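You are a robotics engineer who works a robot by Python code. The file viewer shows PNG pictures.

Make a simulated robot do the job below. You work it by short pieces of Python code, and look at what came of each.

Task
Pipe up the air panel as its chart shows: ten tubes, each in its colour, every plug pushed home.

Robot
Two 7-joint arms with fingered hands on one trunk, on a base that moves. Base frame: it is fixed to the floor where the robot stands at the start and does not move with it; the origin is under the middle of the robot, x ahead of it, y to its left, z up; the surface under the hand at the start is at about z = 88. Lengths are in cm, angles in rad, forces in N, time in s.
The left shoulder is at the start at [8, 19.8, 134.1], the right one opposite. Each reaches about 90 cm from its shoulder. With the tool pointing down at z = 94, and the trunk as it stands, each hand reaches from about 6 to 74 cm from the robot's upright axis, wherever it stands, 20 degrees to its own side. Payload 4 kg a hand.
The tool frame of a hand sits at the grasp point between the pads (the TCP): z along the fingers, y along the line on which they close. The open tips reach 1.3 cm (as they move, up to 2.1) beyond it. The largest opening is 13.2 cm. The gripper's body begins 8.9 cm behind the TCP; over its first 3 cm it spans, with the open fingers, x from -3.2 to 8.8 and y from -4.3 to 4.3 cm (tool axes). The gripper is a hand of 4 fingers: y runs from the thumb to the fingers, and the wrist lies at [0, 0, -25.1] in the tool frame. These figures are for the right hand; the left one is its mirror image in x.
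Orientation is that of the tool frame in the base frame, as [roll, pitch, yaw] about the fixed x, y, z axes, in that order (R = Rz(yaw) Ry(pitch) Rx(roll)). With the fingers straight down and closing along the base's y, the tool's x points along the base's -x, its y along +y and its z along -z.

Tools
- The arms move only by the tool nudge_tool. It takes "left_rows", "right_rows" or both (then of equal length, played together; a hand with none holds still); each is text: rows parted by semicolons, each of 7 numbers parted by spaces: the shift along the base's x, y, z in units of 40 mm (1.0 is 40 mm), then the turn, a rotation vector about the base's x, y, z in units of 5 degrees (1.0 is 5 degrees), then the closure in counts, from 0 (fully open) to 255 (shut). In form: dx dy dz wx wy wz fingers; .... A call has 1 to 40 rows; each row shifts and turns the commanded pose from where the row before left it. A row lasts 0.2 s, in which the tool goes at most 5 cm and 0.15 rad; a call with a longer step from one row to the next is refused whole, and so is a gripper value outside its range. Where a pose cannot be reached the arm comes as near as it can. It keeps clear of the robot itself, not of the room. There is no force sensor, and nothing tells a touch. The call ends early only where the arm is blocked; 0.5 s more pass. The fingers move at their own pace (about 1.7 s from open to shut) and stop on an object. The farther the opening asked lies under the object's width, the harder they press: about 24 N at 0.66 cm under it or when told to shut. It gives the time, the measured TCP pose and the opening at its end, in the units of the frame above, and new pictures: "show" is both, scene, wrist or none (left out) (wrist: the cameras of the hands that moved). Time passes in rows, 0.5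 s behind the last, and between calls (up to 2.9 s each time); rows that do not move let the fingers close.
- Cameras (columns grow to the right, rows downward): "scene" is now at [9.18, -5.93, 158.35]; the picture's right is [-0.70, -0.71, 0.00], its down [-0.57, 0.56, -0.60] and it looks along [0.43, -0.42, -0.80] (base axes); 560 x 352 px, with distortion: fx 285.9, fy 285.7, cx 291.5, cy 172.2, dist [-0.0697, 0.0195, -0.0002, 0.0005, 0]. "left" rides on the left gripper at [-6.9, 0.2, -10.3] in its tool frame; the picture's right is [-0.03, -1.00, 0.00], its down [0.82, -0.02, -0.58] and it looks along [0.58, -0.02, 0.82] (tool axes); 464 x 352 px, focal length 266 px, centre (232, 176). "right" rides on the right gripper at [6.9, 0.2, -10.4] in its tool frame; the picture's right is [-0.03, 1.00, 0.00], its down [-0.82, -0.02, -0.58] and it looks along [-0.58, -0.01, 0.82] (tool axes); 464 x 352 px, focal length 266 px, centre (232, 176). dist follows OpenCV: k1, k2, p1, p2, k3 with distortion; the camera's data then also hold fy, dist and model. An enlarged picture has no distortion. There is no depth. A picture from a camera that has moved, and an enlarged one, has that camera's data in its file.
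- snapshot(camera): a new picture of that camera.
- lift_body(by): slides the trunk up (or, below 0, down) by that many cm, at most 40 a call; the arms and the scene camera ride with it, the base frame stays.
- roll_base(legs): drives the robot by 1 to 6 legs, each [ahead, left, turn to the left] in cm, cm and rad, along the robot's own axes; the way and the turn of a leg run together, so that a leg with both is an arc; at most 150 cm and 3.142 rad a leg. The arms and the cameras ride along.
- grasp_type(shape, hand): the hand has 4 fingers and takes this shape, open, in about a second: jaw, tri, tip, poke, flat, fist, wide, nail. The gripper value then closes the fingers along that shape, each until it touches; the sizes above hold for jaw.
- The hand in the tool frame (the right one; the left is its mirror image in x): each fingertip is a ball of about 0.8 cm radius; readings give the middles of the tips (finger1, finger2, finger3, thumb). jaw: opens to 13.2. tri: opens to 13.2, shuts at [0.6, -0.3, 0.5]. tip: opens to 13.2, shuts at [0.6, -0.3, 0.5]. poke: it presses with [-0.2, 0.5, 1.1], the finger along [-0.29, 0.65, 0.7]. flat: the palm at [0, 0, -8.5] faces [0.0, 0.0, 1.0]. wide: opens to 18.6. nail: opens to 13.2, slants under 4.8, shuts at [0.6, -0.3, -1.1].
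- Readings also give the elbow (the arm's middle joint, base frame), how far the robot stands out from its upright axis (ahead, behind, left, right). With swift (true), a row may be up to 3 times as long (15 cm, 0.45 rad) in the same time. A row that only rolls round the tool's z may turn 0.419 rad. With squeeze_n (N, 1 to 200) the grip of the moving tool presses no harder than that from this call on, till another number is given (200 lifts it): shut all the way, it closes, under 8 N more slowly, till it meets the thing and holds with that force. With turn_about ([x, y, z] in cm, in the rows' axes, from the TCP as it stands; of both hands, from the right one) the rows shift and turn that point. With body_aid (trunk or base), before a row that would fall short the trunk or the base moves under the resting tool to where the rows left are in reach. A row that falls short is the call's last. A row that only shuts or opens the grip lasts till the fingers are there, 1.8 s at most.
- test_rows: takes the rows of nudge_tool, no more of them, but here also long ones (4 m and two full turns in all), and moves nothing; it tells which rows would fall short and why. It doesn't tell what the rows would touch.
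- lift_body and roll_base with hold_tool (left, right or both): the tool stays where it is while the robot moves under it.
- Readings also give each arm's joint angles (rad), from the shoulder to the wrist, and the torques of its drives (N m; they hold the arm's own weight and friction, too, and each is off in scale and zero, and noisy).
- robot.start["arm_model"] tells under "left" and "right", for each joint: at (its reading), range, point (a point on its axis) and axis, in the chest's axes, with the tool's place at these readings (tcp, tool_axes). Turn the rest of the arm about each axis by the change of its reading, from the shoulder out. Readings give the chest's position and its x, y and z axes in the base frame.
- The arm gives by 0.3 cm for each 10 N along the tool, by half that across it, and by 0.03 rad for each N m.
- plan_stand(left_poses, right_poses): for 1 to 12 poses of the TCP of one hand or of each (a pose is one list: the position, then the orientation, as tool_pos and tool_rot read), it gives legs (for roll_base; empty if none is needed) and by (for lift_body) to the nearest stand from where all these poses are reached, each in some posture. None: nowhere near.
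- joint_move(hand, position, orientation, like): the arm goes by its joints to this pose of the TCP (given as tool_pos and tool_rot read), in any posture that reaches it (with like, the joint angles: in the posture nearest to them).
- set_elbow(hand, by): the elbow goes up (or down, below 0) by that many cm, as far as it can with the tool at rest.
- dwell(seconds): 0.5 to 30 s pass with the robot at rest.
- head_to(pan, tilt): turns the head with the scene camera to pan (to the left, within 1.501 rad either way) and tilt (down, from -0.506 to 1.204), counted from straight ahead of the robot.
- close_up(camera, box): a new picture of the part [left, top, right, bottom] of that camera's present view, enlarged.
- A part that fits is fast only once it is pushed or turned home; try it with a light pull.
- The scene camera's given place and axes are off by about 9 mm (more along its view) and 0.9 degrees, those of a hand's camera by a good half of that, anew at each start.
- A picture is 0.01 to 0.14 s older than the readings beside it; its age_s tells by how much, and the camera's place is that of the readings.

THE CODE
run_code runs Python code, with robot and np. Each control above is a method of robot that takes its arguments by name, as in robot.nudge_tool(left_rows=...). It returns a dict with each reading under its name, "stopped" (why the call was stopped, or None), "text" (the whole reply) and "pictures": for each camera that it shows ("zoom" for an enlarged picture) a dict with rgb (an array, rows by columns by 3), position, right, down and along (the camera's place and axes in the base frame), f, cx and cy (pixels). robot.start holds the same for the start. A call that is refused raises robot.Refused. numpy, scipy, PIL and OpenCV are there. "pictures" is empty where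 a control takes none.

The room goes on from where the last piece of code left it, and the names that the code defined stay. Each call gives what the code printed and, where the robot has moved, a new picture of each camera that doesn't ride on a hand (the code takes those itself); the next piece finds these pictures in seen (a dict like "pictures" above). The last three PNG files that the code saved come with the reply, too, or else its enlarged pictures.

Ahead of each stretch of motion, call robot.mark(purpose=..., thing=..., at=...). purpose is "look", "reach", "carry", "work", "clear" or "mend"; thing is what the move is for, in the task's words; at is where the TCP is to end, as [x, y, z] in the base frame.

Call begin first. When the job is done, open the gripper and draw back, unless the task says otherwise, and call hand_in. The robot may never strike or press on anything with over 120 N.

Request:
begin()

```text
The code runs in /workdir/runs/start0.
t: 0.0
left_tool_pos: [57.08, -2.01, 98.73]
left_tool_rot: [-3.141, -0.003, -3.14]
left_finger_gap: 13.19
left_shape: jaw
left_fingertips: [[-1.73, 7.39, 0.56], [1.8, 7.37, 0.44], [1.79, -7.33, 0.53], [-1.8, -7.44, 0.55]]
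left_joint angles: [-0.417, 0.572, 0.36, 1.127, 1.861, 2.845, -2.435]
left_joint torques: [0.34, 17.34, 10.93, 5.29, 0.25, 0.05, 0.02]
left_elbow: [30.65, 9.55, 113.02]
right_tool_pos: [33.58, -40.97, 98.67]
right_tool_rot: [-3.141, 0.001, -3.14]
right_finger_gap: 13.18
right_shape: jaw
right_fingertips: [[1.82, 7.34, 0.51], [-1.77, 7.42, 0.47], [-1.82, -7.38, 0.55], [1.79, -7.43, 0.49]]
right_joint angles: [0.693, -0.684, 1.536, 1.21, 1.848, 2.861, -0.417]
right_joint torques: [-0.24, 7.57, 11.6, 5.66, -0.02, -0.03, -0.06]
right_elbow: [11.35, -22.48, 112.5]
trunk travel left (down, up): [-75.0, 9.0]
robot x, y, heading: [0.14, -0.4, -0.002]
stands out: [66.5, 27.5, 28.6, 49.3]
chest position: [0.21, -0.07, 134.11]
chest axes: [[1.0, 0.0, -0.0021], [0.0, 1.0, 0.0011], [0.0021, -0.0011, 1.0]]
head pan, tilt: [-0.778, 0.92]
at 0 s; pictures: scene
```

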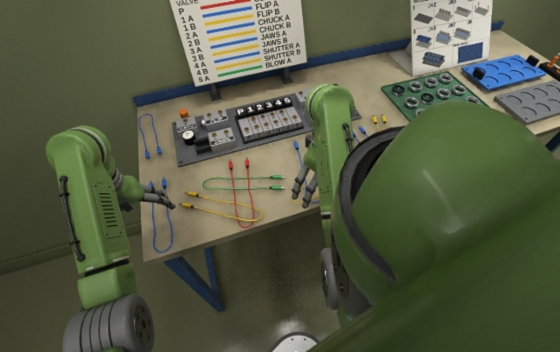

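```python
import json
print(robot.start.keys())
print(json.dumps(robot.start["arm_model"],default=str))
s=robot.start['pictures']['scene']
print({k:v for k,v in s.items() if k!='rgb'})
from PIL import Image
def save(p,name,scale=1):
    im=Image.fromarray(np.asarray(p['rgb']).astype(np.uint8))
    if scale!=1: im=im.resize((int(im.width*scale),int(im.height*scale)),Image.LANCZOS)
    im.save(name)
z1=robot.close_up(camera='scene',box=[160,0,320,100]); 
z2=robot.close_up(camera='scene',box=[160,80,320,180]); 
z3=robot.close_up(camera='scene',box=[120,90,420,270]); 
print(z1['text'])
print({k:(v if k!='rgb' else v.shape) for k,v in z1['pictures']['zoom'].items()})
```

```text
dict_keys(['stopped', 'text', 't', 'left_tool_pos', 'left_tool_rot', 'left_finger_gap', 'left_shape', 'left_fingertips', 'left_joint angles', 'left_joint torques', 'left_elbow', 'right_tool_pos', 'right_tool_rot', 'right_finger_gap', 'right_shape', 'right_fingertips', 'right_joint angles', 'right_joint torques', 'right_elbow', 'trunk travel left (down, up)', 'robot x, y, heading', 'stands out', 'chest position', 'chest axes', 'head pan, tilt', 'pictures', 'arm_model'])
{"left": {"at": [-0.41766, 0.57229, 0.35884, 1.12678, 1.86, 2.84558, -2.43456], "range": [[-1.8675, 1.8675], [-1.15192, 2.16421], [-0.45379, 1.65806], [0.03491, 2.56563], [-2.86234, 2.86234], [-2.86234, 2.86234], [-3.00197, 3.00197]], "point": [[7.7, 19.91, 10.01], [7.72, 19.9, 0.01], [16.06, 16.19, -14.09], [30.36, 9.85, -21.18], [39.79, 5.67, -19.77], [56.52, -1.76, -10.02], [56.55, -1.77, -17.02]], "axis": [[-0.0021, 0.0011, 1.0], [-0.4056, -0.9141, 0.0001], [-0.4056, -0.9141, 0.0001], [-0.4056, -0.9141, 0.0001], [-0.8068, 0.3579, -0.4702], [-0.66, 0.5631, 0.4973], [-0.0033, 0.0012, 1.0]], "slides": [false, false, false, false, false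, false, false], "tcp": [56.61, -1.79, -35.15], "tool_axes": [[-1.0, -0.0001, -0.0033], [-0.0001, 1.0, -0.0012], [0.0033, -0.0012, -1.0]]}, "right": {"at": [0.69324, -0.68347, 1.53641, 1.20882, 1.84778, 2.86007, -0.41661], "range": [[-1.8675, 1.8675], [-1.15192, 2.16421], [-0.45379, 1.65806], [0.03491, 2.56563], [-2.86234, 2.86234], [-2.86234, 2.86234], [-3.00197, 3.00197]], "point": [[7.7, -19.6, 10.06], [7.72, -19.61, 0.05], [-0.41, -12.84, -12.99], [11.16, -22.45, -21.29], [19.09, -29.04, -19.85], [33.14, -40.72, -10.02], [33.17, -40.73, -17.02]], "axis": [[0.0021, -0.0011, -1.0], [-0.639, -0.7692, -0.0005], [-0.639, -0.7692, -0.0005], [-0.639, -0.7692, -0.0005], [0.6774, -0.5631, 0.4734], [0.7936, -0.3512, -0.4968], [0.0036, -0.0013, -1.0]], "slides": [false, false, false, false, false, false, false], "tcp": [33.23, -40.76, -35.16], "tool_axes": [[-1.0, 0.0002, -0.0036], [0.0002, 1.0, -0.0013], [0.0036, -0.0013, -1.0]]}}
{'position': array([  9.18,  -5.93, 158.35]), 'right': array([-7.019e-01, -7.123e-01,  7.000e-04]), 'down': array([-0.5682,  0.5593, -0.6037]), 'along': array([ 0.4296, -0.4241, -0.7972]), 'f': 285.9, 'cx': 291.5, 'cy': 172.2, 'fy': 285.7, 'dist': array([-0.0697,  0.0195, -0.0002,  0.0005,  0.    ]), 'model': 'radial', 'age_s': 0.114}
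3.30 times; it has an f, cx and cy of its own
{'position': array([  9.18,  -5.93, 158.35]), 'right': array([-7.019e-01, -7.123e-01,  7.000e-04]), 'down': array([-0.5682,  0.5593, -0.6037]), 'along': array([ 0.4296, -0.4241, -0.7972]), 'f': 943.2, 'cx': 457.0, 'cy': 589.4, 'age_s': 0.114, 'rgb': (350, 560, 3)}
at 0 s; pictures: 002_zoom.png, 003_zoom.png, 004_zoom.png
```

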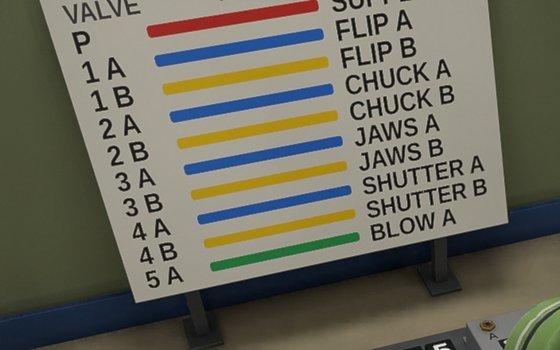

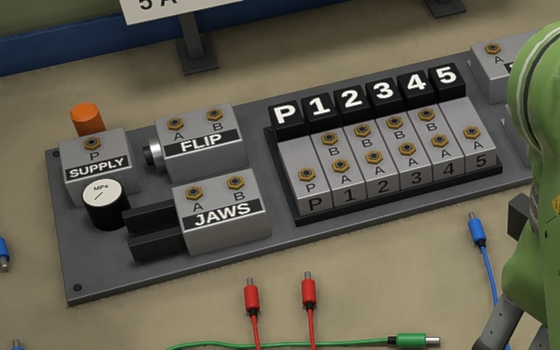

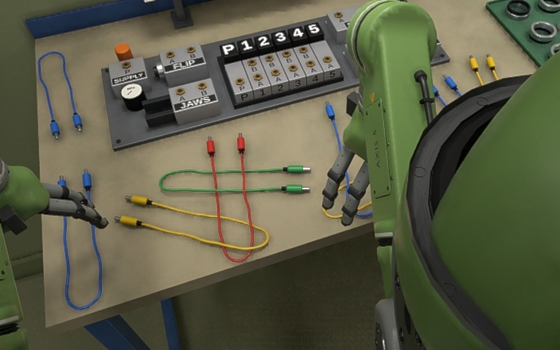

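```python
import cv2
def ray(p,u,v):
    f=p['f']; fy=p.get('fy',f)
    if 'dist' in p and p['dist'] is not None:
        K=np.array([[f,0,p['cx']],[0,fy,p['cy']],[0,0,1.]])
        x,y=cv2.undistortPoints(np.array([[[u,v]]],float),K,np.array(p['dist'],float)).ravel()
    else:
        x=(u-p['cx'])/f; y=(v-p['cy'])/fy
    d=np.array(p['along'])+x*np.array(p['right'])+y*np.array(p['down'])
    return np.array(p['position'],float), d/np.linalg.norm(d)
def hit(p,u,v,z):
    o,d=ray(p,u,v); return o+d*(z-o[2])/d[2]
def proj(p,X):
    X=np.array(X,float)-np.array(p['position'])
    c=np.array([X@p['right'],X@p['down'],X@p['along']])
    x,y=c[0]/c[2],c[1]/c[2]
    if 'dist' in p and p['dist'] is not None:
        k1,k2,p1,p2,k3=p['dist']; r2=x*x+y*y
        g=1+k1*r2+k2*r2*r2+k3*r2**3
        x,y=x*g+2*p1*x*y+p2*(r2+2*x*x), y*g+p1*(r2+2*y*y)+2*p2*x*y
    return np.array([p['cx']+p['f']*x,p['cy']+p.get('fy',p['f'])*y])
for n,(u,v) in dict(fl=(143,261),fr=(318,211),bl=(135,106),br=(409,61),panelFL=(178,166),panelBL=(173,123)).items():
    print(n,hit(s,u,v,88).round(1))
L=robot.snapshot(camera='left');R=robot.snapshot(camera='right')
print(L['text'],L['pictures'].keys())
save(L['pictures']['left'],'l.png',2);save(R['pictures']['right'],'r.png',2); save(s,'s.png',2.5)
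print({k:v for k,v in L['pictures']['left'].items() if k!='rgb'})
```

```text
fl [53.4  3.6 88. ]
fr [ 32.2 -39.1  88. ]
bl [112.2 -22.8  88. ]
br [  54.8 -125.3   88. ]
panelFL [ 74.1 -19.4  88. ]
panelBL [ 92.9 -28.5  88. ]
taken dict_keys(['left'])
{'position': array([ 64.07,  -1.95, 108.93]), 'right': array([ 0.0241, -0.9997, -0.0015]), 'down': array([-0.8151, -0.0206,  0.5788]), 'along': array([-0.5787, -0.0127, -0.8154]), 'f': 266.2, 'cx': 232.0, 'cy': 176.0, 'age_s': 0.09}
at 0 s; pictures: l.png, r.png, s.png
```

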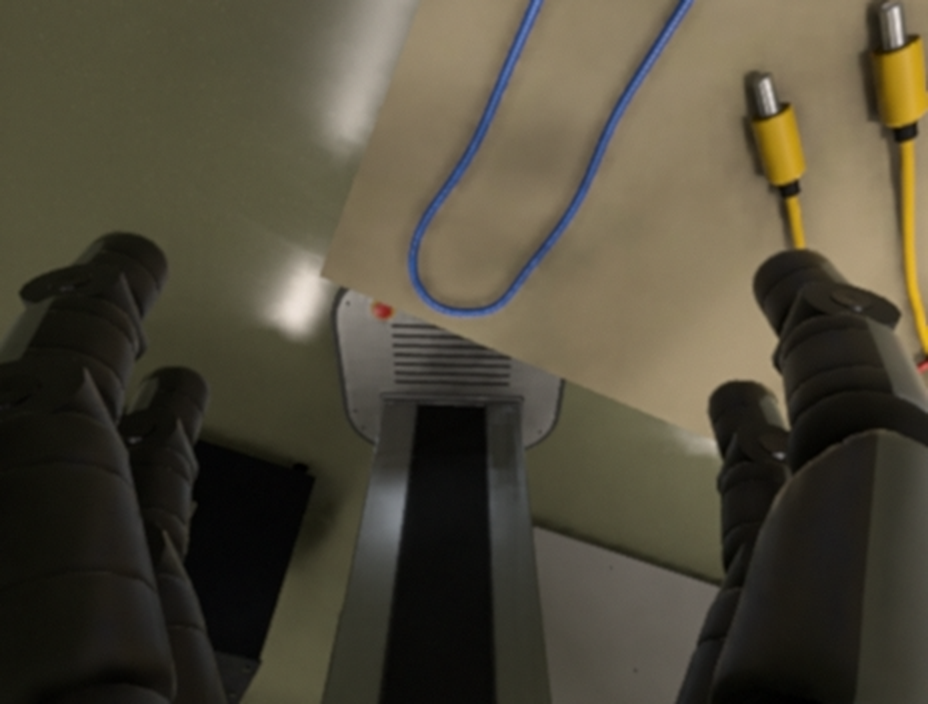

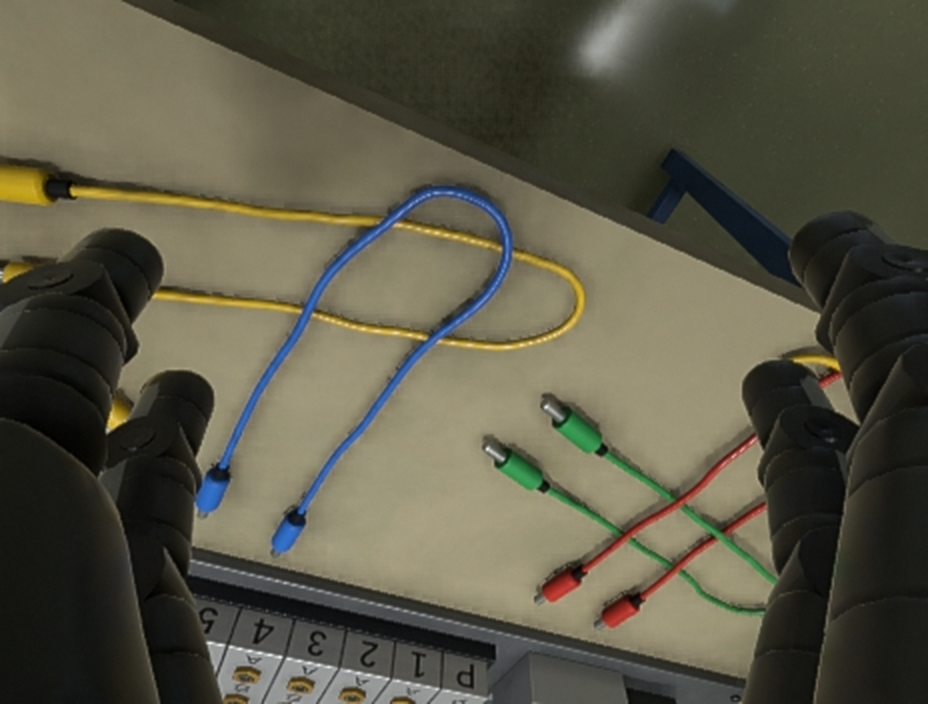

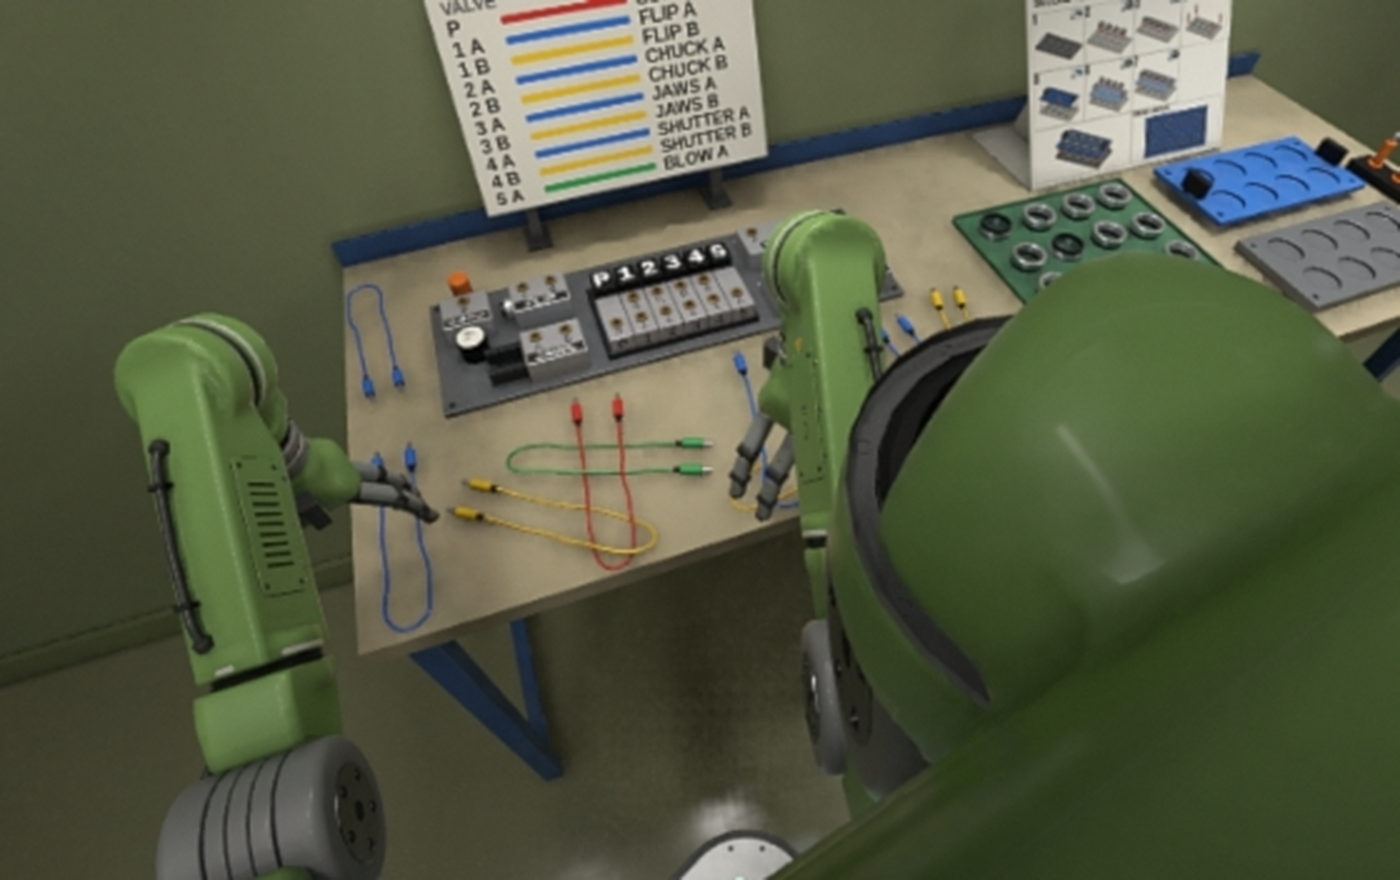

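```python
zl=robot.close_up(camera='left',box=[350,0,464,110])['pictures']['zoom']
zr=robot.close_up(camera='right',box=[220,180,340,320])['pictures']['zoom']
zp=robot.close_up(camera='scene',box=[228,88,312,144])['pictures']['zoom']
for z in (zl,zr,zp): print({k:(v if k!='rgb' else v.shape) for k,v in z.items()})
save(zl,'l.png',2);save(zr,'r.png',2);save(zp,'s.png',2)
```

```text
{'position': array([ 64.07,  -1.95, 108.93]), 'right': array([ 0.0241, -0.9997, -0.0015]), 'down': array([-0.8151, -0.0206,  0.5788]), 'along': array([-0.5787, -0.0127, -0.8154]), 'f': 851.9, 'cx': -278.4, 'cy': 563.2, 'age_s': 0.09, 'rgb': (352, 464, 3)}
{'position': array([ 26.74, -40.84, 108.93]), 'right': array([ 2.650e-02,  9.997e-01, -4.000e-04]), 'down': array([ 0.8166, -0.0214,  0.5769]), 'along': array([ 0.5767, -0.0155, -0.8169]), 'f': 669.3, 'cx': 111.3, 'cy': -10.1, 'age_s': 0.089, 'rgb': (352, 464, 3)}
{'position': array([  9.18,  -5.93, 158.35]), 'right': array([-7.019e-01, -7.123e-01,  7.000e-04]), 'down': array([-0.5682,  0.5593, -0.6037]), 'along': array([ 0.4296, -0.4241, -0.7972]), 'f': 1762.3, 'cx': 414.1, 'cy': 524.1, 'age_s': 0.114, 'rgb': (350, 560, 3)}
at 0 s; pictures: l.png, r.png, s.png
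```

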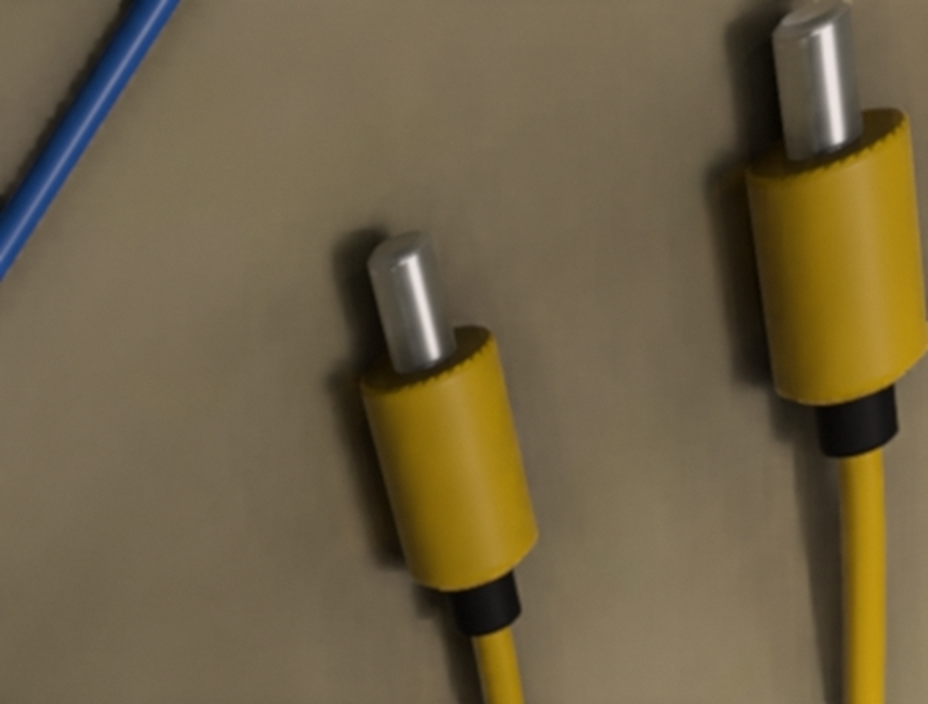

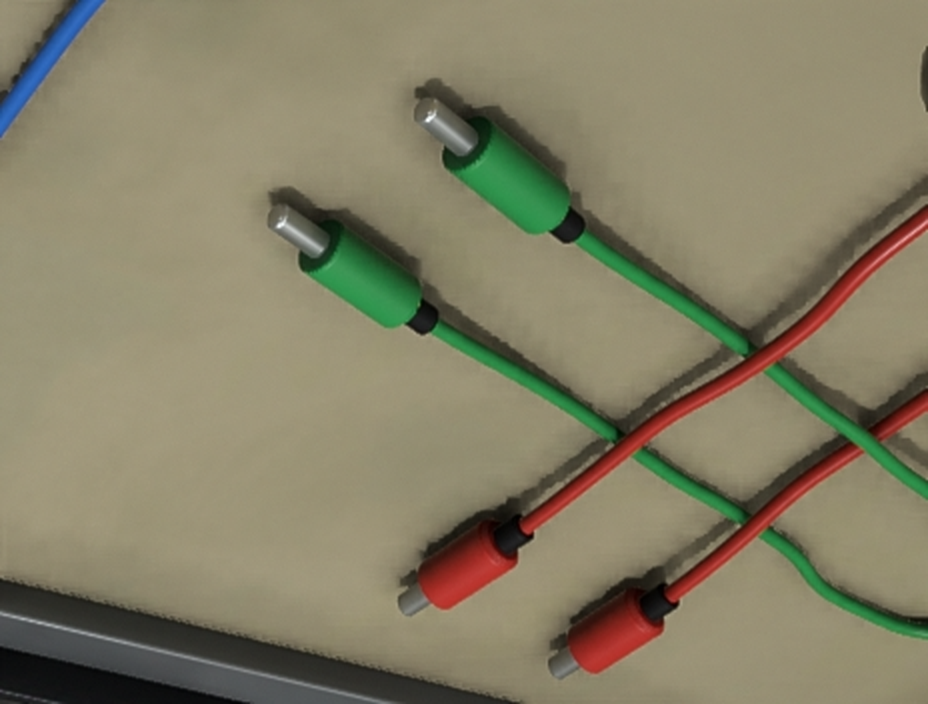

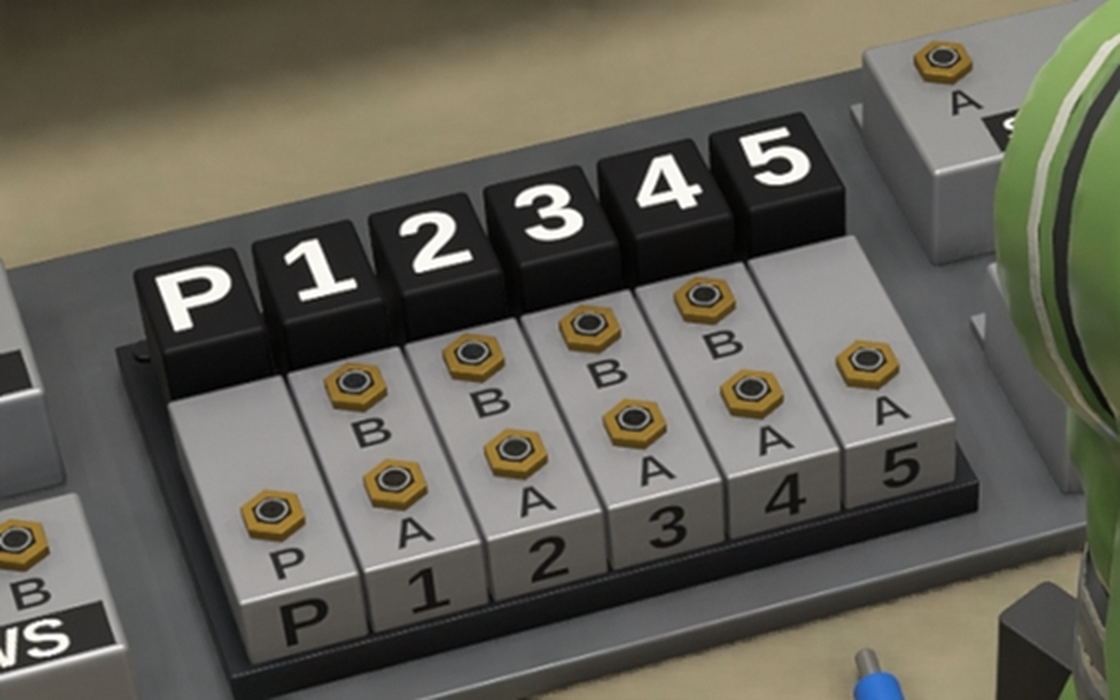

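```python
np.set_printoptions(precision=2,suppress=True,linewidth=160)
def tri(*obs):
    A=np.zeros((3,3));b=np.zeros(3);rs=[]
    for p,u,v in obs:
        o,d=ray(p,u,v);M=np.eye(3)-np.outer(d,d);A+=M;b+=M@o;rs.append((o,d))
    X=np.linalg.solve(A,b)
    return X,[round(float(np.linalg.norm(np.cross(X-o,d))),2) for o,d in rs]
# plug dims (left cam)
z=88.7
for a,b in [((400,250),(428,358)),((428,358),(474,560)),((474,560),(490,620)),((378,470),(517,440)),((380,310),(442,298)),((812,20),(828,143)),((828,143),(853,370)),((760,280),(918,240)),((842,600),(885,600))]:
    print(np.linalg.norm(hit(zl,a[0]/2,a[1]/2,z)-hit(zl,b[0]/2,b[1]/2,z)).round(2),end=' ')
print()
for a,b in [((425,112),(466,143)),((466,143),(549,210)),((549,210),(572,230)),((487,200),(528,152))]:
    print(np.linalg.norm(hit(zr,a[0]/2,a[1]/2,z)-hit(zr,b[0]/2,b[1]/2,z)).round(2),end=' ')
print()
Rp=R['pictures']['right'];Lp=L['pictures']['left']
for (u,v),(u2,v2) in [((751,388),(247,672)),((633,416),(301,682)),((514,447),(352,692))]:
    print(tri((zp,u/2,v/2),(Rp,u2/2,v2/2)))
print(tri((s,692/2.5,468/2.5),(Rp,578/2,429/2)),tri((s,692/2.5,442/2.5),(Rp,519/2,469/2)))
print(tri((s,463/2.5,513/2.5),(Lp,778/2,146/2)),tri((s,481/2.5,485/2.5),(Lp,902/2,83/2)))
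th=-0.461
B=np.array([[np.cos(th),np.sin(th),0],[-np.sin(th),np.cos(th),0],[0,0,1]])
for n,(u,v) in dict(P=(272,510),A1=(394,479),A2=(514,447),A3=(633,416),A4=(751,388),A5=(867,358),B1=(354,380),B2=(472,351),B3=(589,323),B4=(704,293),ShA=(941,56),JB=(16,538)).items():
    X=hit(zp,u/2,v/2,93);print(n,X,B@X)
```

```text
1.25 2.55 0.84 1.5 0.64 1.25 2.54 1.55 0.51 
1.22 2.71 0.83 1.51 
(array([ 61.73, -55.06,  93.25]), [0.24, 0.24])
(array([ 63.18, -52.02,  93.24]), [0.21, 0.21])
(array([ 64.51, -48.94,  93.29]), [0.23, 0.23])
(array([ 45.37, -35.66,  89.47]), [0.03, 0.03]) (array([ 48.38, -38.43,  89.17]), [0.07, 0.07])
(array([ 59.29, -13.25,  89.05]), [0.06, 0.06]) (array([ 61.35, -16.88,  88.72]), [0.09, 0.09])
P [ 67.3  -42.73  93.  ] [79.28 -8.33 93.  ]
A1 [ 65.94 -45.77  93.  ] [ 79.42 -11.66  93.  ]
A2 [ 64.63 -48.85  93.  ] [ 79.61 -15.    93.  ]
A3 [ 63.28 -51.93  93.  ] [ 79.78 -18.36  93.  ]
A4 [ 61.85 -54.96  93.  ] [ 79.84 -21.71  93.  ]
A5 [ 60.49 -58.05  93.  ] [ 80.   -25.08  93.  ]
B1 [ 69.64 -47.49  93.  ] [ 83.5  -11.56  93.  ]
B2 [ 68.27 -50.54  93.  ] [ 83.63 -14.9   93.  ]
B3 [ 66.87 -53.59  93.  ] [ 83.73 -18.25  93.  ]
B4 [ 65.55 -56.7   93.  ] [ 83.93 -21.62  93.  ]
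ShA [ 68.26 -68.9   93.  ] [ 91.79 -31.34  93.  ]
JB [ 71.18 -37.31  93.  ] [80.35 -1.75 93.  ]
at 0 s; pictures: none, as the robot has not moved
```

```python
from scipy.spatial.transform import Rotation as Rot, Slerp
from scipy.optimize import least_squares
AM=robot.start['arm_model']
def fk(hand,q,full=False):
    m=AM[hand];T=np.eye(4);pts=[]
    for i in range(7):
        a=np.array(m['axis'][i]);a=a/np.linalg.norm(a);p=np.array(m['point'][i])
        pts.append(T[:3,:3]@p+T[:3,3])
        Ri=Rot.from_rotvec(a*(q[i]-m['at'][i])).as_matrix();Ti=np.eye(4);Ti[:3,:3]=Ri;Ti[:3,3]=p-Ri@p
        T=T@Ti
    P=T[:3,:3]@np.array(m['tcp'])+T[:3,3];Rm=T[:3,:3]@np.array(m['tool_axes']).T
    return (P,Rm,pts) if full else (P,Rm)
for h in ('left','right'):
    P,Rm,pts=fk(h,np.zeros(7),True);print(h,P,'\n',Rm,'\n',np.array(pts))
robot.mark(purpose='reach',thing='tube plugs (pinch shape)',at=[57,-2,98.7])
r=robot.grasp_type(shape='tip',hand='left');print(r['text'])
L=robot.snapshot(camera='left');save(L['pictures']['left'],'l.png',2)
z=robot.close_up(camera='scene',box=[100,160,190,230])['pictures']['zoom'];save(z,'s.png',1.5)
```

```text
left [  7.9   19.82 -89.21] 
 [[-0.  1.  0.]
 [ 1.  0. -0.]
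 [-0.  0. -1.]] 
 [[  7.7   19.91  10.01]
 [  7.72  19.9    0.01]
 [  7.75  19.87 -16.79]
 [ 11.4   19.86 -33.57]
 [  7.81  19.86 -43.34]
 [  7.85  19.84 -64.08]
 [  7.86  19.84 -71.08]]
right [  7.87 -19.7  -89.19] 
 [[-0.  1.  0.]
 [ 1.  0. -0.]
 [-0.  0. -1.]] 
 [[  7.7  -19.6   10.06]
 [  7.72 -19.61   0.05]
 [  7.75 -19.62 -16.74]
 [ 11.39 -19.64 -33.53]
 [  7.79 -19.66 -43.3 ]
 [  7.83 -19.67 -64.05]
 [  7.84 -19.68 -71.05]]
t: 0.9
left_tool_pos: [57.06, -1.98, 98.73]
left_tool_rot: [-3.141, -0.003, -3.14]
left_finger_gap: 13.19
left_shape: tip
left_fingertips: [[-1.73, 7.39, 0.56], [1.8, 7.37, 0.44], [1.79, -7.33, 0.53], [-1.8, -7.44, 0.55]]
left_joint angles: [-0.417, 0.571, 0.361, 1.124, 1.857, 2.848, -2.436]
left_joint torques: [0.33, 18.04, 10.85, 5.12, 0.27, 0.0, 0.15]
left_elbow: [30.65, 9.55, 113.02]
right_tool_pos: [33.57, -40.96, 98.69]
right_tool_rot: [3.141, -0.001, -3.14]
right_finger_gap: 13.18
right_shape: jaw
right_fingertips: [[1.82, 7.34, 0.51], [-1.77, 7.42, 0.47], [-1.82, -7.38, 0.55], [1.79, -7.43, 0.49]]
right_joint angles: [0.693, -0.684, 1.539, 1.206, 1.847, 2.861, -0.417]
right_joint torques: [-0.02, 7.62, 11.55, 5.52, 0.01, 0.03, -0.07]
right_elbow: [11.35, -22.48, 112.5]
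trunk travel left (down, up): [-75.0, 9.0]
robot x, y, heading: [0.14, -0.4, -0.002]
stands out: [66.5, 27.5, 28.6, 49.2]
chest position: [0.21, -0.07, 134.11]
chest axes: [[1.0, 0.0, -0.0021], [0.0, 1.0, 0.0011], [0.0021, -0.0011, 1.0]]
head pan, tilt: [-0.778, 0.92]
at 1 s; pictures: scene, l.png, s.png
```

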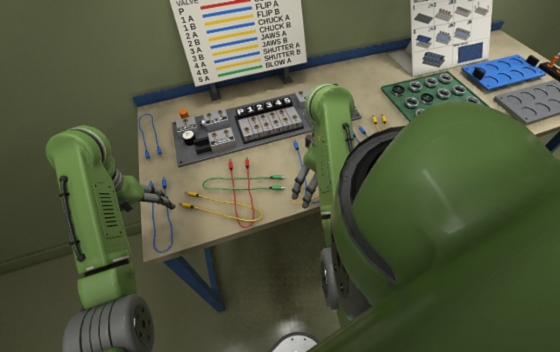

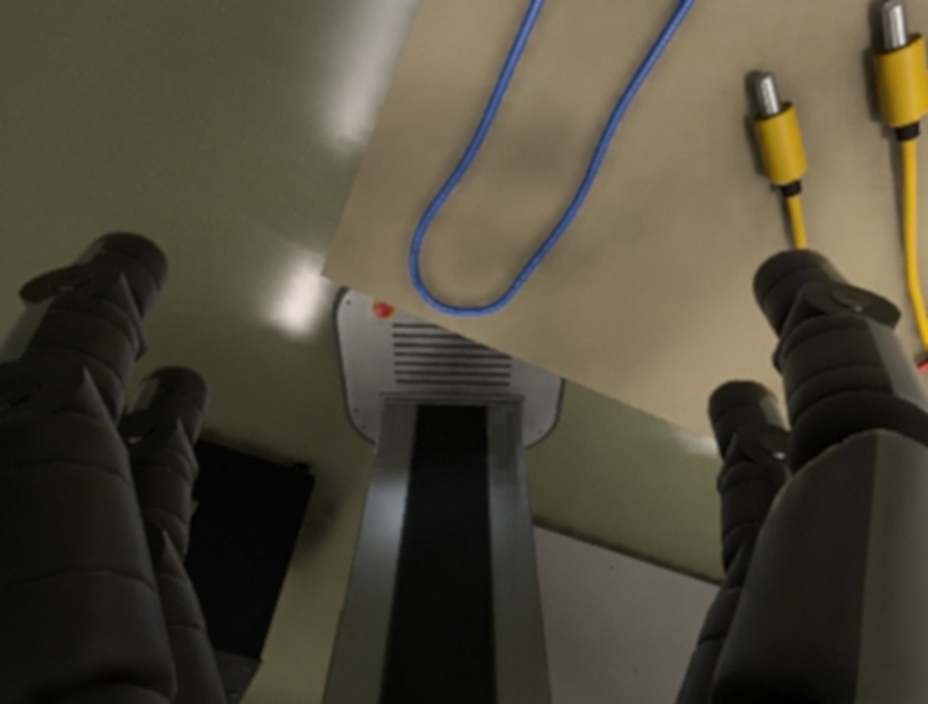

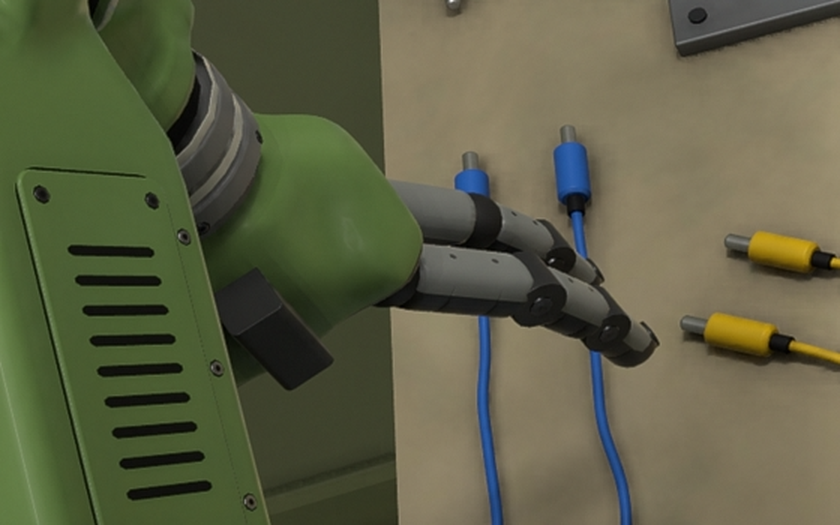

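```python
def rpy2R(r): return Rot.from_euler('xyz',r).as_matrix()
def R2rpy(M): return Rot.from_matrix(M).as_euler('xyz')
SG={'right':1.,'left':-1.}   # side of the camera along tool x
def frame(hand,zdir,cam):
    z=np.array(zdir,float);z/=np.linalg.norm(z)
    x=np.array(cam,float)*SG[hand];x-=z*(x@z);x/=np.linalg.norm(x)
    return np.stack([x,np.cross(z,x),z],1)
UP=np.array([0,0,1.])
def hv(a): return np.array([np.cos(a),np.sin(a),0.])
def Rpick(hand,yaw,a):   # plug tip points along yaw; a = angle between tool z and plug axis
    h=hv(yaw);return frame(hand,np.cos(a)*h-np.sin(a)*UP,UP+h*0.3)
def Rins(hand,yaw,a):    # fingers point along yaw and down, plug upright, camera underneath
    h=hv(yaw);return frame(hand,np.sin(a)*h-np.cos(a)*UP,-h*np.cos(a)-UP*np.sin(a))
def ik(hand,P,Rm,q0,w=0.02):
    lo,hi=np.array(AM[hand]['range']).T
    q0=np.clip(q0,lo+1e-3,hi-1e-3)
    def f(q):
        p,r=fk(hand,q)
        return np.r_[(p-P),Rot.from_matrix(r@Rm.T).as_rotvec()*25,w*(q-q0)]
    s_=least_squares(f,q0,bounds=(lo,hi),max_nfev=60)
    return s_.x,np.linalg.norm(s_.fun[:6])
def ikall(hand,P,Rm,n=10,seed=0):
    rg=np.random.default_rng(seed);out=[]
    lo,hi=np.array(AM[hand]['range']).T
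    for i in range(n):
        q0=np.r_[0,0.4,0.6,1.0,rg.uniform(-2.5,2.5,3)]
        q,e=ik(hand,P,Rm,q0)
        if e<0.1 and not any(np.abs(q[4:]-o[4:]).max()<0.8 for o in out): out.append(q)
    return out
d2r=np.pi/180
for hand,sy in (('left',1),('right',-1)):
    print(hand)
    for nm,P,Rm in [('pick fwd',[55,sy*25,89-134.1],Rpick(hand,0,45*d2r)),('pick fwd mid',[55,0,89-134.1],Rpick(hand,0,45*d2r)),
                    ('pick inward',[45,sy*5,89-134.1],Rpick(hand,-sy*np.pi/2,45*d2r)),('pick outward',[45,sy*28,89-134.1],Rpick(hand,sy*np.pi/2,45*d2r)),
                    ('ins fwd',[70,sy*5,95-134.1],Rins(hand,0,45*d2r)),('ins far',[80,sy*25,95-134.1],Rins(hand,0,45*d2r)),('ins 45in',[70,sy*5,95-134.1],Rins(hand,-sy*0.8,45*d2r)),('ins 45out',[70,sy*5,95-134.1],Rins(hand,sy*0.8,45*d2r))]:
        print(' ',nm,*ikall(hand,np.array(P),Rm,8))
```

```text
left
  pick fwd [ 0.17 -0.34  0.44  1.75  0.49 -1.26  1.73]
  pick fwd mid [-0.59 -0.64  1.55  0.57 -0.28 -1.01  2.66] [-0.59 -0.35  0.8   1.3   2.32  1.3  -1.27]
  pick inward [ 0.08 -0.53  1.47  0.56  1.4  -1.92  0.51]
  pick outward [-0.25 -0.24  0.79  1.19  0.1  -2.38 -2.19] [-0.25 -0.32  0.96  1.04  1.51  2.31 -0.75]
  ins fwd [-0.32  0.15  0.6   1.1   0.11 -1.31 -0.86] [-0.32  0.22  0.44  1.23  2.51  1.35  1.53]
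  ins far [ 0.09  0.51  0.44  0.74  0.37 -1.06 -1.4 ]
  ins 45in [-0.04  0.24  0.64  0.9   0.96 -1.43 -1.96] [-0.04  0.14  1.19  0.23 -2.86  1.19  0.3 ]
  ins 45out [-0.51  0.68  0.27  0.69 -0.23 -1.72  0.29] [-0.51  0.74  0.11  0.82  1.84  1.75  2.34]
right
  pick fwd [ 0.18 -0.34  0.44  1.75  0.5  -1.26  1.72]
  pick fwd mid [-0.59 -0.64  1.55  0.57 -0.27 -1.01  2.65] [-0.59 -0.35  0.8   1.31  2.33  1.3  -1.28]
  pick inward [ 0.08 -0.52  1.44  0.58  1.41 -1.93  0.52]
  pick outward [-0.25 -0.24  0.79  1.19  0.09 -2.37 -2.2 ] [-0.25 -0.31  0.95  1.05  1.51  2.31 -0.76]
  ins fwd [-0.32  0.15  0.6   1.11  0.12 -1.31 -0.86] [-0.32  0.21  0.44  1.23  2.52  1.35  1.52]
  ins far [ 0.1   0.51  0.44  0.73  0.37 -1.06 -1.41]
  ins 45in [-0.04  0.24  0.64  0.9   0.96 -1.43 -1.97] [-0.04  0.14  1.18  0.24 -2.86  1.2   0.3 ]
  ins 45out [-0.5   0.67  0.27  0.7  -0.23 -1.72  0.28] [-0.5   0.75  0.06  0.87  1.84  1.76  2.33]
at 1 s; pictures: none, as the robot has not moved
```

```python
ST={'r':robot.start}
def upd(r):
    ST['r']=r; 
    if r.get('stopped'): print('STOPPED:',r['stopped'])
    return r
def pose(hand): 
    r=ST['r'];return np.array(r[hand+'_tool_pos'],float),rpy2R(r[hand+'_tool_rot'])
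def q_of(hand): return np.array(ST['r'][hand+'_joint angles'],float)
def chest():
    r=ST['r'];return np.array(r['chest position'],float),np.array(r['chest axes'],float).T
def ikw(hand,P,Rm,q0):
    c,A=chest();return ik(hand,A.T@(np.array(P,float)-c),A.T@Rm,np.array(q0,float))
upd(r)
for hand,P in (('left',[46,44,108]),('right',[46,-46,108])):
    Rm=Rpick(hand,(0.25 if hand=='left' else -0.25),40*d2r)
    q,e=ikw(hand,P,Rm,[0.3,-0.3,0.6,1.6,0.4,-1.3,1.7]);print(hand,q,e)
    robot.mark(purpose='reach',thing='tube plugs (ready pose)',at=P)
    try:
        r=upd(robot.joint_move(hand=hand,position=P,orientation=list(R2rpy(Rm)),like=list(q)));print(r['text'])
    except robot.Refused as ex: print('refused',ex)
```

```text
left [ 0.78 -0.52  0.99  1.84  0.98 -1.84  1.76] 3.936911604947973e-05
STOPPED: stopped (left hand): the arm was blocked (arm near the robot's body); the commanded pose is now the measured one
t: 4.6
left_tool_pos: [61.27, 27.09, 103.81]
left_tool_rot: [-1.347, 1.325, -1.158]
left_finger_gap: 13.19
left_shape: tip
left_fingertips: [[-1.73, 7.39, 0.56], [1.8, 7.37, 0.44], [1.79, -7.33, 0.53], [-1.8, -7.44, 0.55]]
left_joint angles: [0.086, -0.319, 0.288, 1.759, 2.274, 0.171, -0.56]
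left_joint torques: [0.19, 6.26, 7.51, 6.0, 0.11, -0.71, 0.07]
left_elbow: [5.76, 19.93, 101.44]
right_tool_pos: [33.76, -40.79, 98.73]
right_tool_rot: [3.141, -0.001, -3.14]
right_finger_gap: 13.18
right_shape: jaw
right_fingertips: [[1.82, 7.34, 0.51], [-1.77, 7.42, 0.47], [-1.82, -7.38, 0.55], [1.79, -7.43, 0.49]]
right_joint angles: [0.691, -0.679, 1.536, 1.203, 1.847, 2.861, -0.415]
right_joint torques: [-0.38, 7.47, 11.64, 5.76, -0.09, -0.07, 0.02]
right_elbow: [11.62, -22.39, 112.9]
trunk travel left (down, up): [-75.0, 9.0]
robot x, y, heading: [0.14, -0.4, -0.002]
stands out: [64.1, 27.5, 35.8, 49.2]
chest position: [0.28, -0.04, 134.11]
chest axes: [[1.0, 0.0, -0.0019], [0.0, 1.0, 0.0001], [0.0019, -0.0001, 1.0]]
head pan, tilt: [-0.778, 0.92]
stopped (left hand): the arm was blocked (arm near the robot's body); the commanded pose is now the measured one
right [ 0.84 -0.47  0.99  1.78  1.03 -1.85  1.73] 4.0636265110335264e-05
t: 10.9
left_tool_pos: [61.26, 27.05, 103.83]
left_tool_rot: [-1.345, 1.326, -1.157]
left_finger_gap: 13.19
left_shape: tip
left_fingertips: [[-1.73, 7.39, 0.56], [1.8, 7.37, 0.44], [1.79, -7.33, 0.53], [-1.8, -7.44, 0.55]]
left_joint angles: [0.086, -0.344, 0.34, 1.731, 2.279, 0.173, -0.565]
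left_joint torques: [0.0, 6.26, 7.71, 6.51, 0.1, -0.73, 0.02]
left_elbow: [5.9, 19.19, 101.3]
right_tool_pos: [46.08, -46.02, 107.96]
right_tool_rot: [-3.14, -0.878, -0.247]
right_finger_gap: 13.19
right_shape: jaw
right_fingertips: [[1.82, 7.34, 0.51], [-1.77, 7.42, 0.47], [-1.82, -7.38, 0.55], [1.79, -7.43, 0.49]]
right_joint angles: [0.841, -0.515, 1.056, 1.752, 1.023, -1.831, 1.714]
right_joint torques: [0.28, 7.3, 10.88, 5.47, 0.48, 0.69, 0.01]
right_elbow: [10.58, -22.51, 106.78]
trunk travel left (down, up): [-75.0, 9.0]
robot x, y, heading: [0.14, -0.4, -0.002]
stands out: [64.1, 27.5, 35.8, 54.7]
chest position: [0.18, -0.1, 133.81]
chest axes: [[1.0, 0.0, -0.0011], [0.0, 1.0, 0.0004], [0.0011, -0.0004, 1.0]]
head pan, tilt: [-0.778, 0.92]
at 11 s; pictures: scene
```

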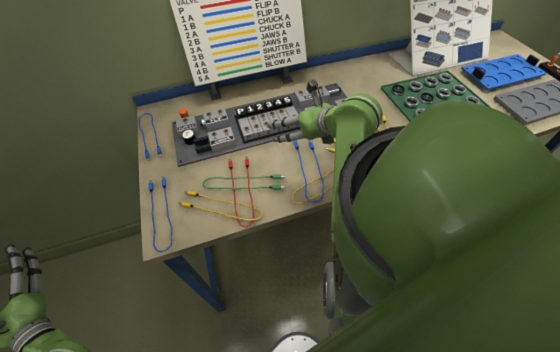

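```python
hand='left';P=[54,42,108];Rm=Rpick(hand,0.2,40*d2r)
q,e=ikw(hand,P,Rm,[0.55,-0.1,0.6,1.7,0.6,-1.6,1.7]);print(q,e)
robot.mark(purpose='mend',thing='left arm to its ready pose',at=P)
r=upd(robot.joint_move(hand=hand,position=P,orientation=list(R2rpy(Rm)),like=list(q)))
print(r['left_tool_pos'],r['left_joint angles'],r['left_elbow'])
z=robot.close_up(camera='scene',box=[250,70,400,210])['pictures']['zoom'];save(z,'s.png',2)
R=robot.snapshot(camera='right');save(R['pictures']['right'],'r.png',2)
```

```text
[ 0.59 -0.21  0.78  1.78  0.88 -1.84  1.88] 1.7360595910474455e-05
[53.97, 41.96, 108.05] [0.595, -0.497, 1.241, 1.464, 0.801, -1.658, 1.749] [12.65, 23.19, 109.27]
at 14 s; pictures: scene, s.png, r.png
```

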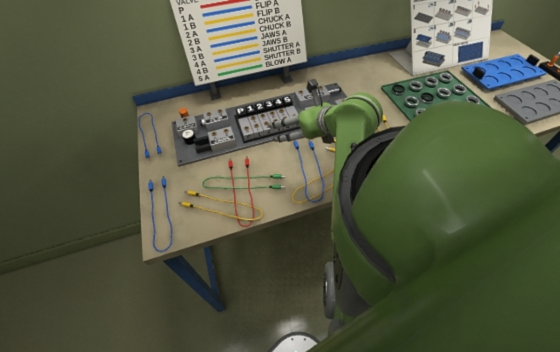

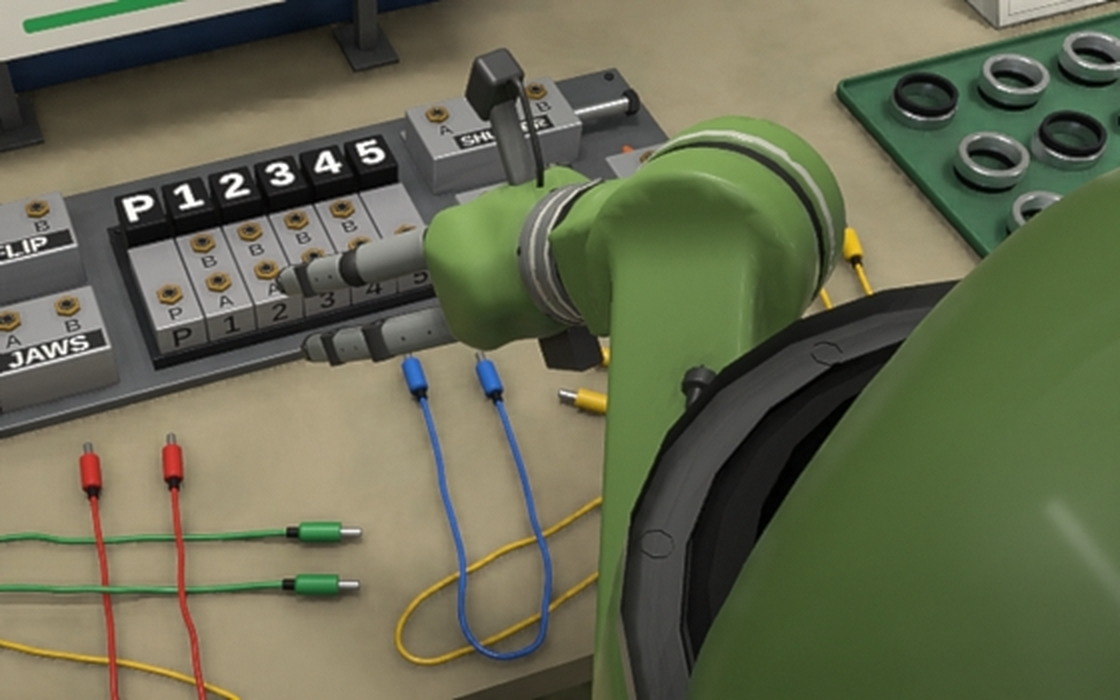

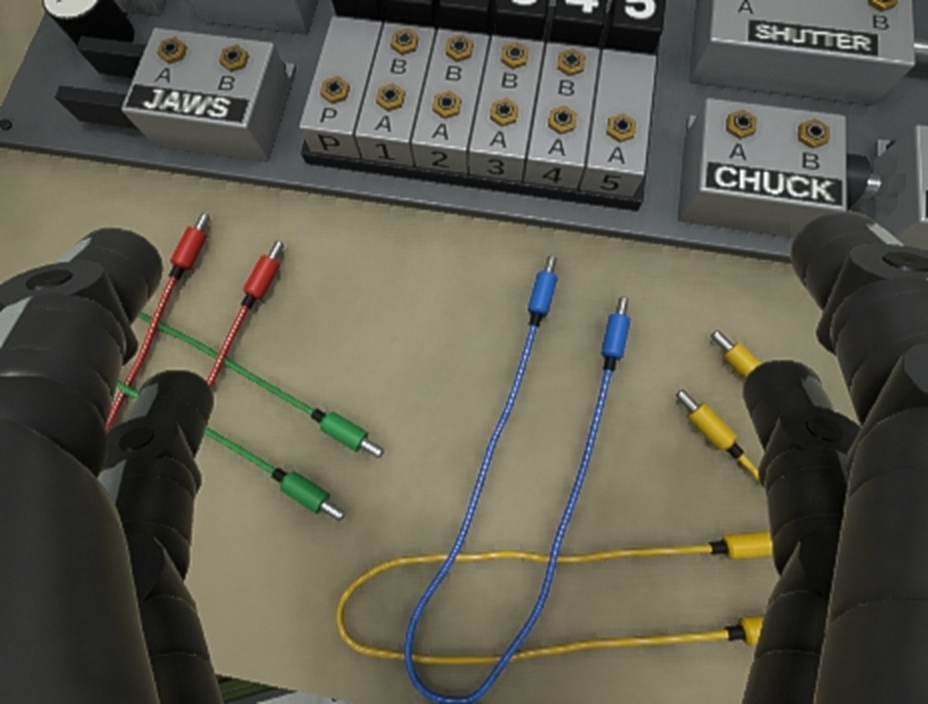

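```python
def leg_to(x,y,h):
    x0,y0,h0=ST['r']['robot x, y, heading'];t=h-h0
    d=np.array([[np.cos(h0),np.sin(h0)],[-np.sin(h0),np.cos(h0)]])@np.array([x-x0,y-y0])
    if abs(t)>1e-4:
        V=np.array([[np.sin(t),-(1-np.cos(t))],[1-np.cos(t),np.sin(t)]])/t;d=np.linalg.solve(V,d)
    return [float(d[0]),float(d[1]),float(t)]
SC0=seen['scene'];RC0=R['pictures']['right']
lg=leg_to(4.5,-24,-0.418);print(lg)
robot.mark(purpose='reach',thing='stand before the air panel',at=[28,-85,108])
r=upd(robot.roll_base(legs=[lg]))
SC1=r['pictures']['scene']
robot.mark(purpose='look',thing='air panel and chart',at=r['right_tool_pos'])
r=upd(robot.head_to(pan=0.0,tilt=0.80));print(r['text'])
S=r['pictures']['scene'];save(S,'s.png',2.5);print({k:v for k,v in S.items() if k!='rgb'})
```

```text
[9.250426022479461, -22.33333465664844, -0.416]
t: 18.4
left_tool_pos: [70.82, -7.44, 107.95]
left_tool_rot: [3.136, 0.871, 2.917]
left_finger_gap: 13.19
left_shape: tip
left_fingertips: [[-1.73, 7.39, 0.56], [1.8, 7.37, 0.44], [1.79, -7.33, 0.53], [-1.8, -7.44, 0.55]]
left_joint angles: [0.597, -0.497, 1.241, 1.464, 0.803, -1.658, 1.747]
left_joint torques: [0.25, 7.83, 10.48, 4.98, 0.59, 0.78, 0.03]
left_elbow: [25.41, -7.75, 109.23]
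right_tool_pos: [27.64, -84.45, 107.94]
right_tool_rot: [-3.14, -0.871, -0.673]
right_finger_gap: 13.19
right_shape: jaw
right_fingertips: [[1.82, 7.34, 0.51], [-1.77, 7.42, 0.47], [-1.82, -7.38, 0.55], [1.79, -7.43, 0.49]]
right_joint angles: [0.84, -0.524, 1.08, 1.735, 1.023, -1.84, 1.721]
right_joint torques: [-0.28, 7.29, 10.0, 6.05, 0.34, 0.69, 0.06]
right_elbow: [4.74, -48.07, 106.89]
trunk travel left (down, up): [-74.6, 9.4]
robot x, y, heading: [4.11, -23.32, -0.424]
stands out: [58.2, 27.5, 50.7, 54.7]
chest position: [4.46, -23.64, 133.78]
chest axes: [[0.9125, -0.4091, -0.0012], [0.4091, 0.9125, 0.0], [0.001, -0.0005, 1.0]]
head pan, tilt: [0.0, 0.798]
{'position': array([ 15.39, -28.59, 159.03]), 'right': array([-0.41, -0.91,  0.  ]), 'down': array([-0.65,  0.29, -0.7 ]), 'along': array([ 0.64, -0.29, -0.72]), 'f': 285.9, 'cx': 291.5, 'cy': 172.2, 'fy': 285.7, 'dist': array([-0.07,  0.02, -0.  ,  0.  ,  0.  ]), 'model': 'radial', 'age_s': 0.093}
at 18 s; pictures: scene, s.png
```

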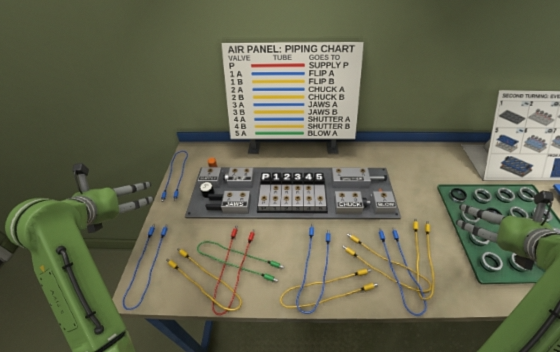

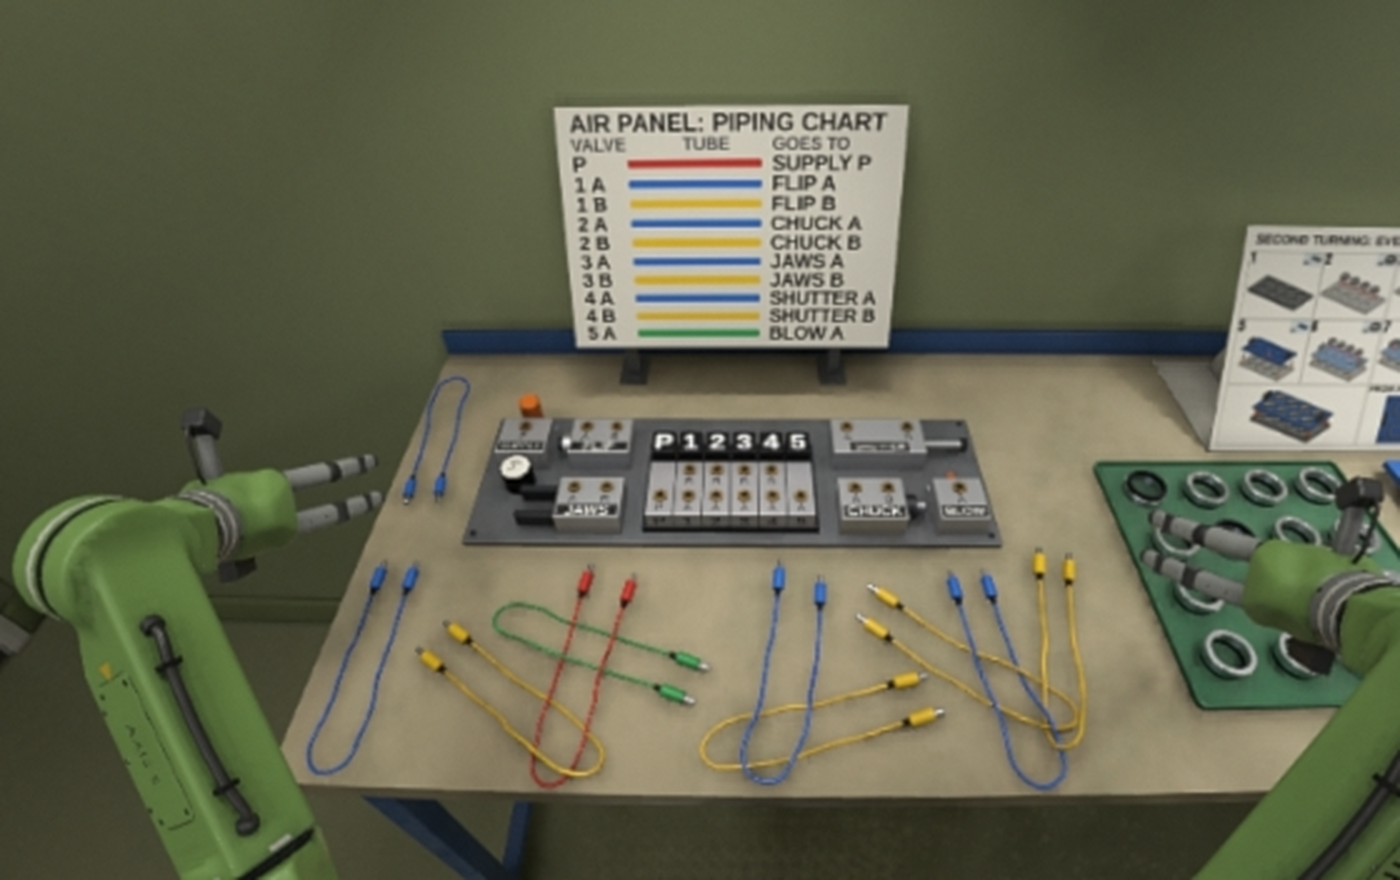

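```python
def zoom(cam,box,name=None,sc=2):
    z=robot.close_up(camera=cam,box=[float(b) for b in box])['pictures']['zoom']
    if name: save(z,name,sc)
    return z
ZA=zoom('scene',[155,218,295,320],'a.png',2.4)
ZB=zoom('scene',[320,212,460,320],'b.png',2.4)
ZC=zoom('scene',[110,140,260,320],'c.png',2.4)
```

```text
at 18 s; pictures: a.png, b.png, c.png
```

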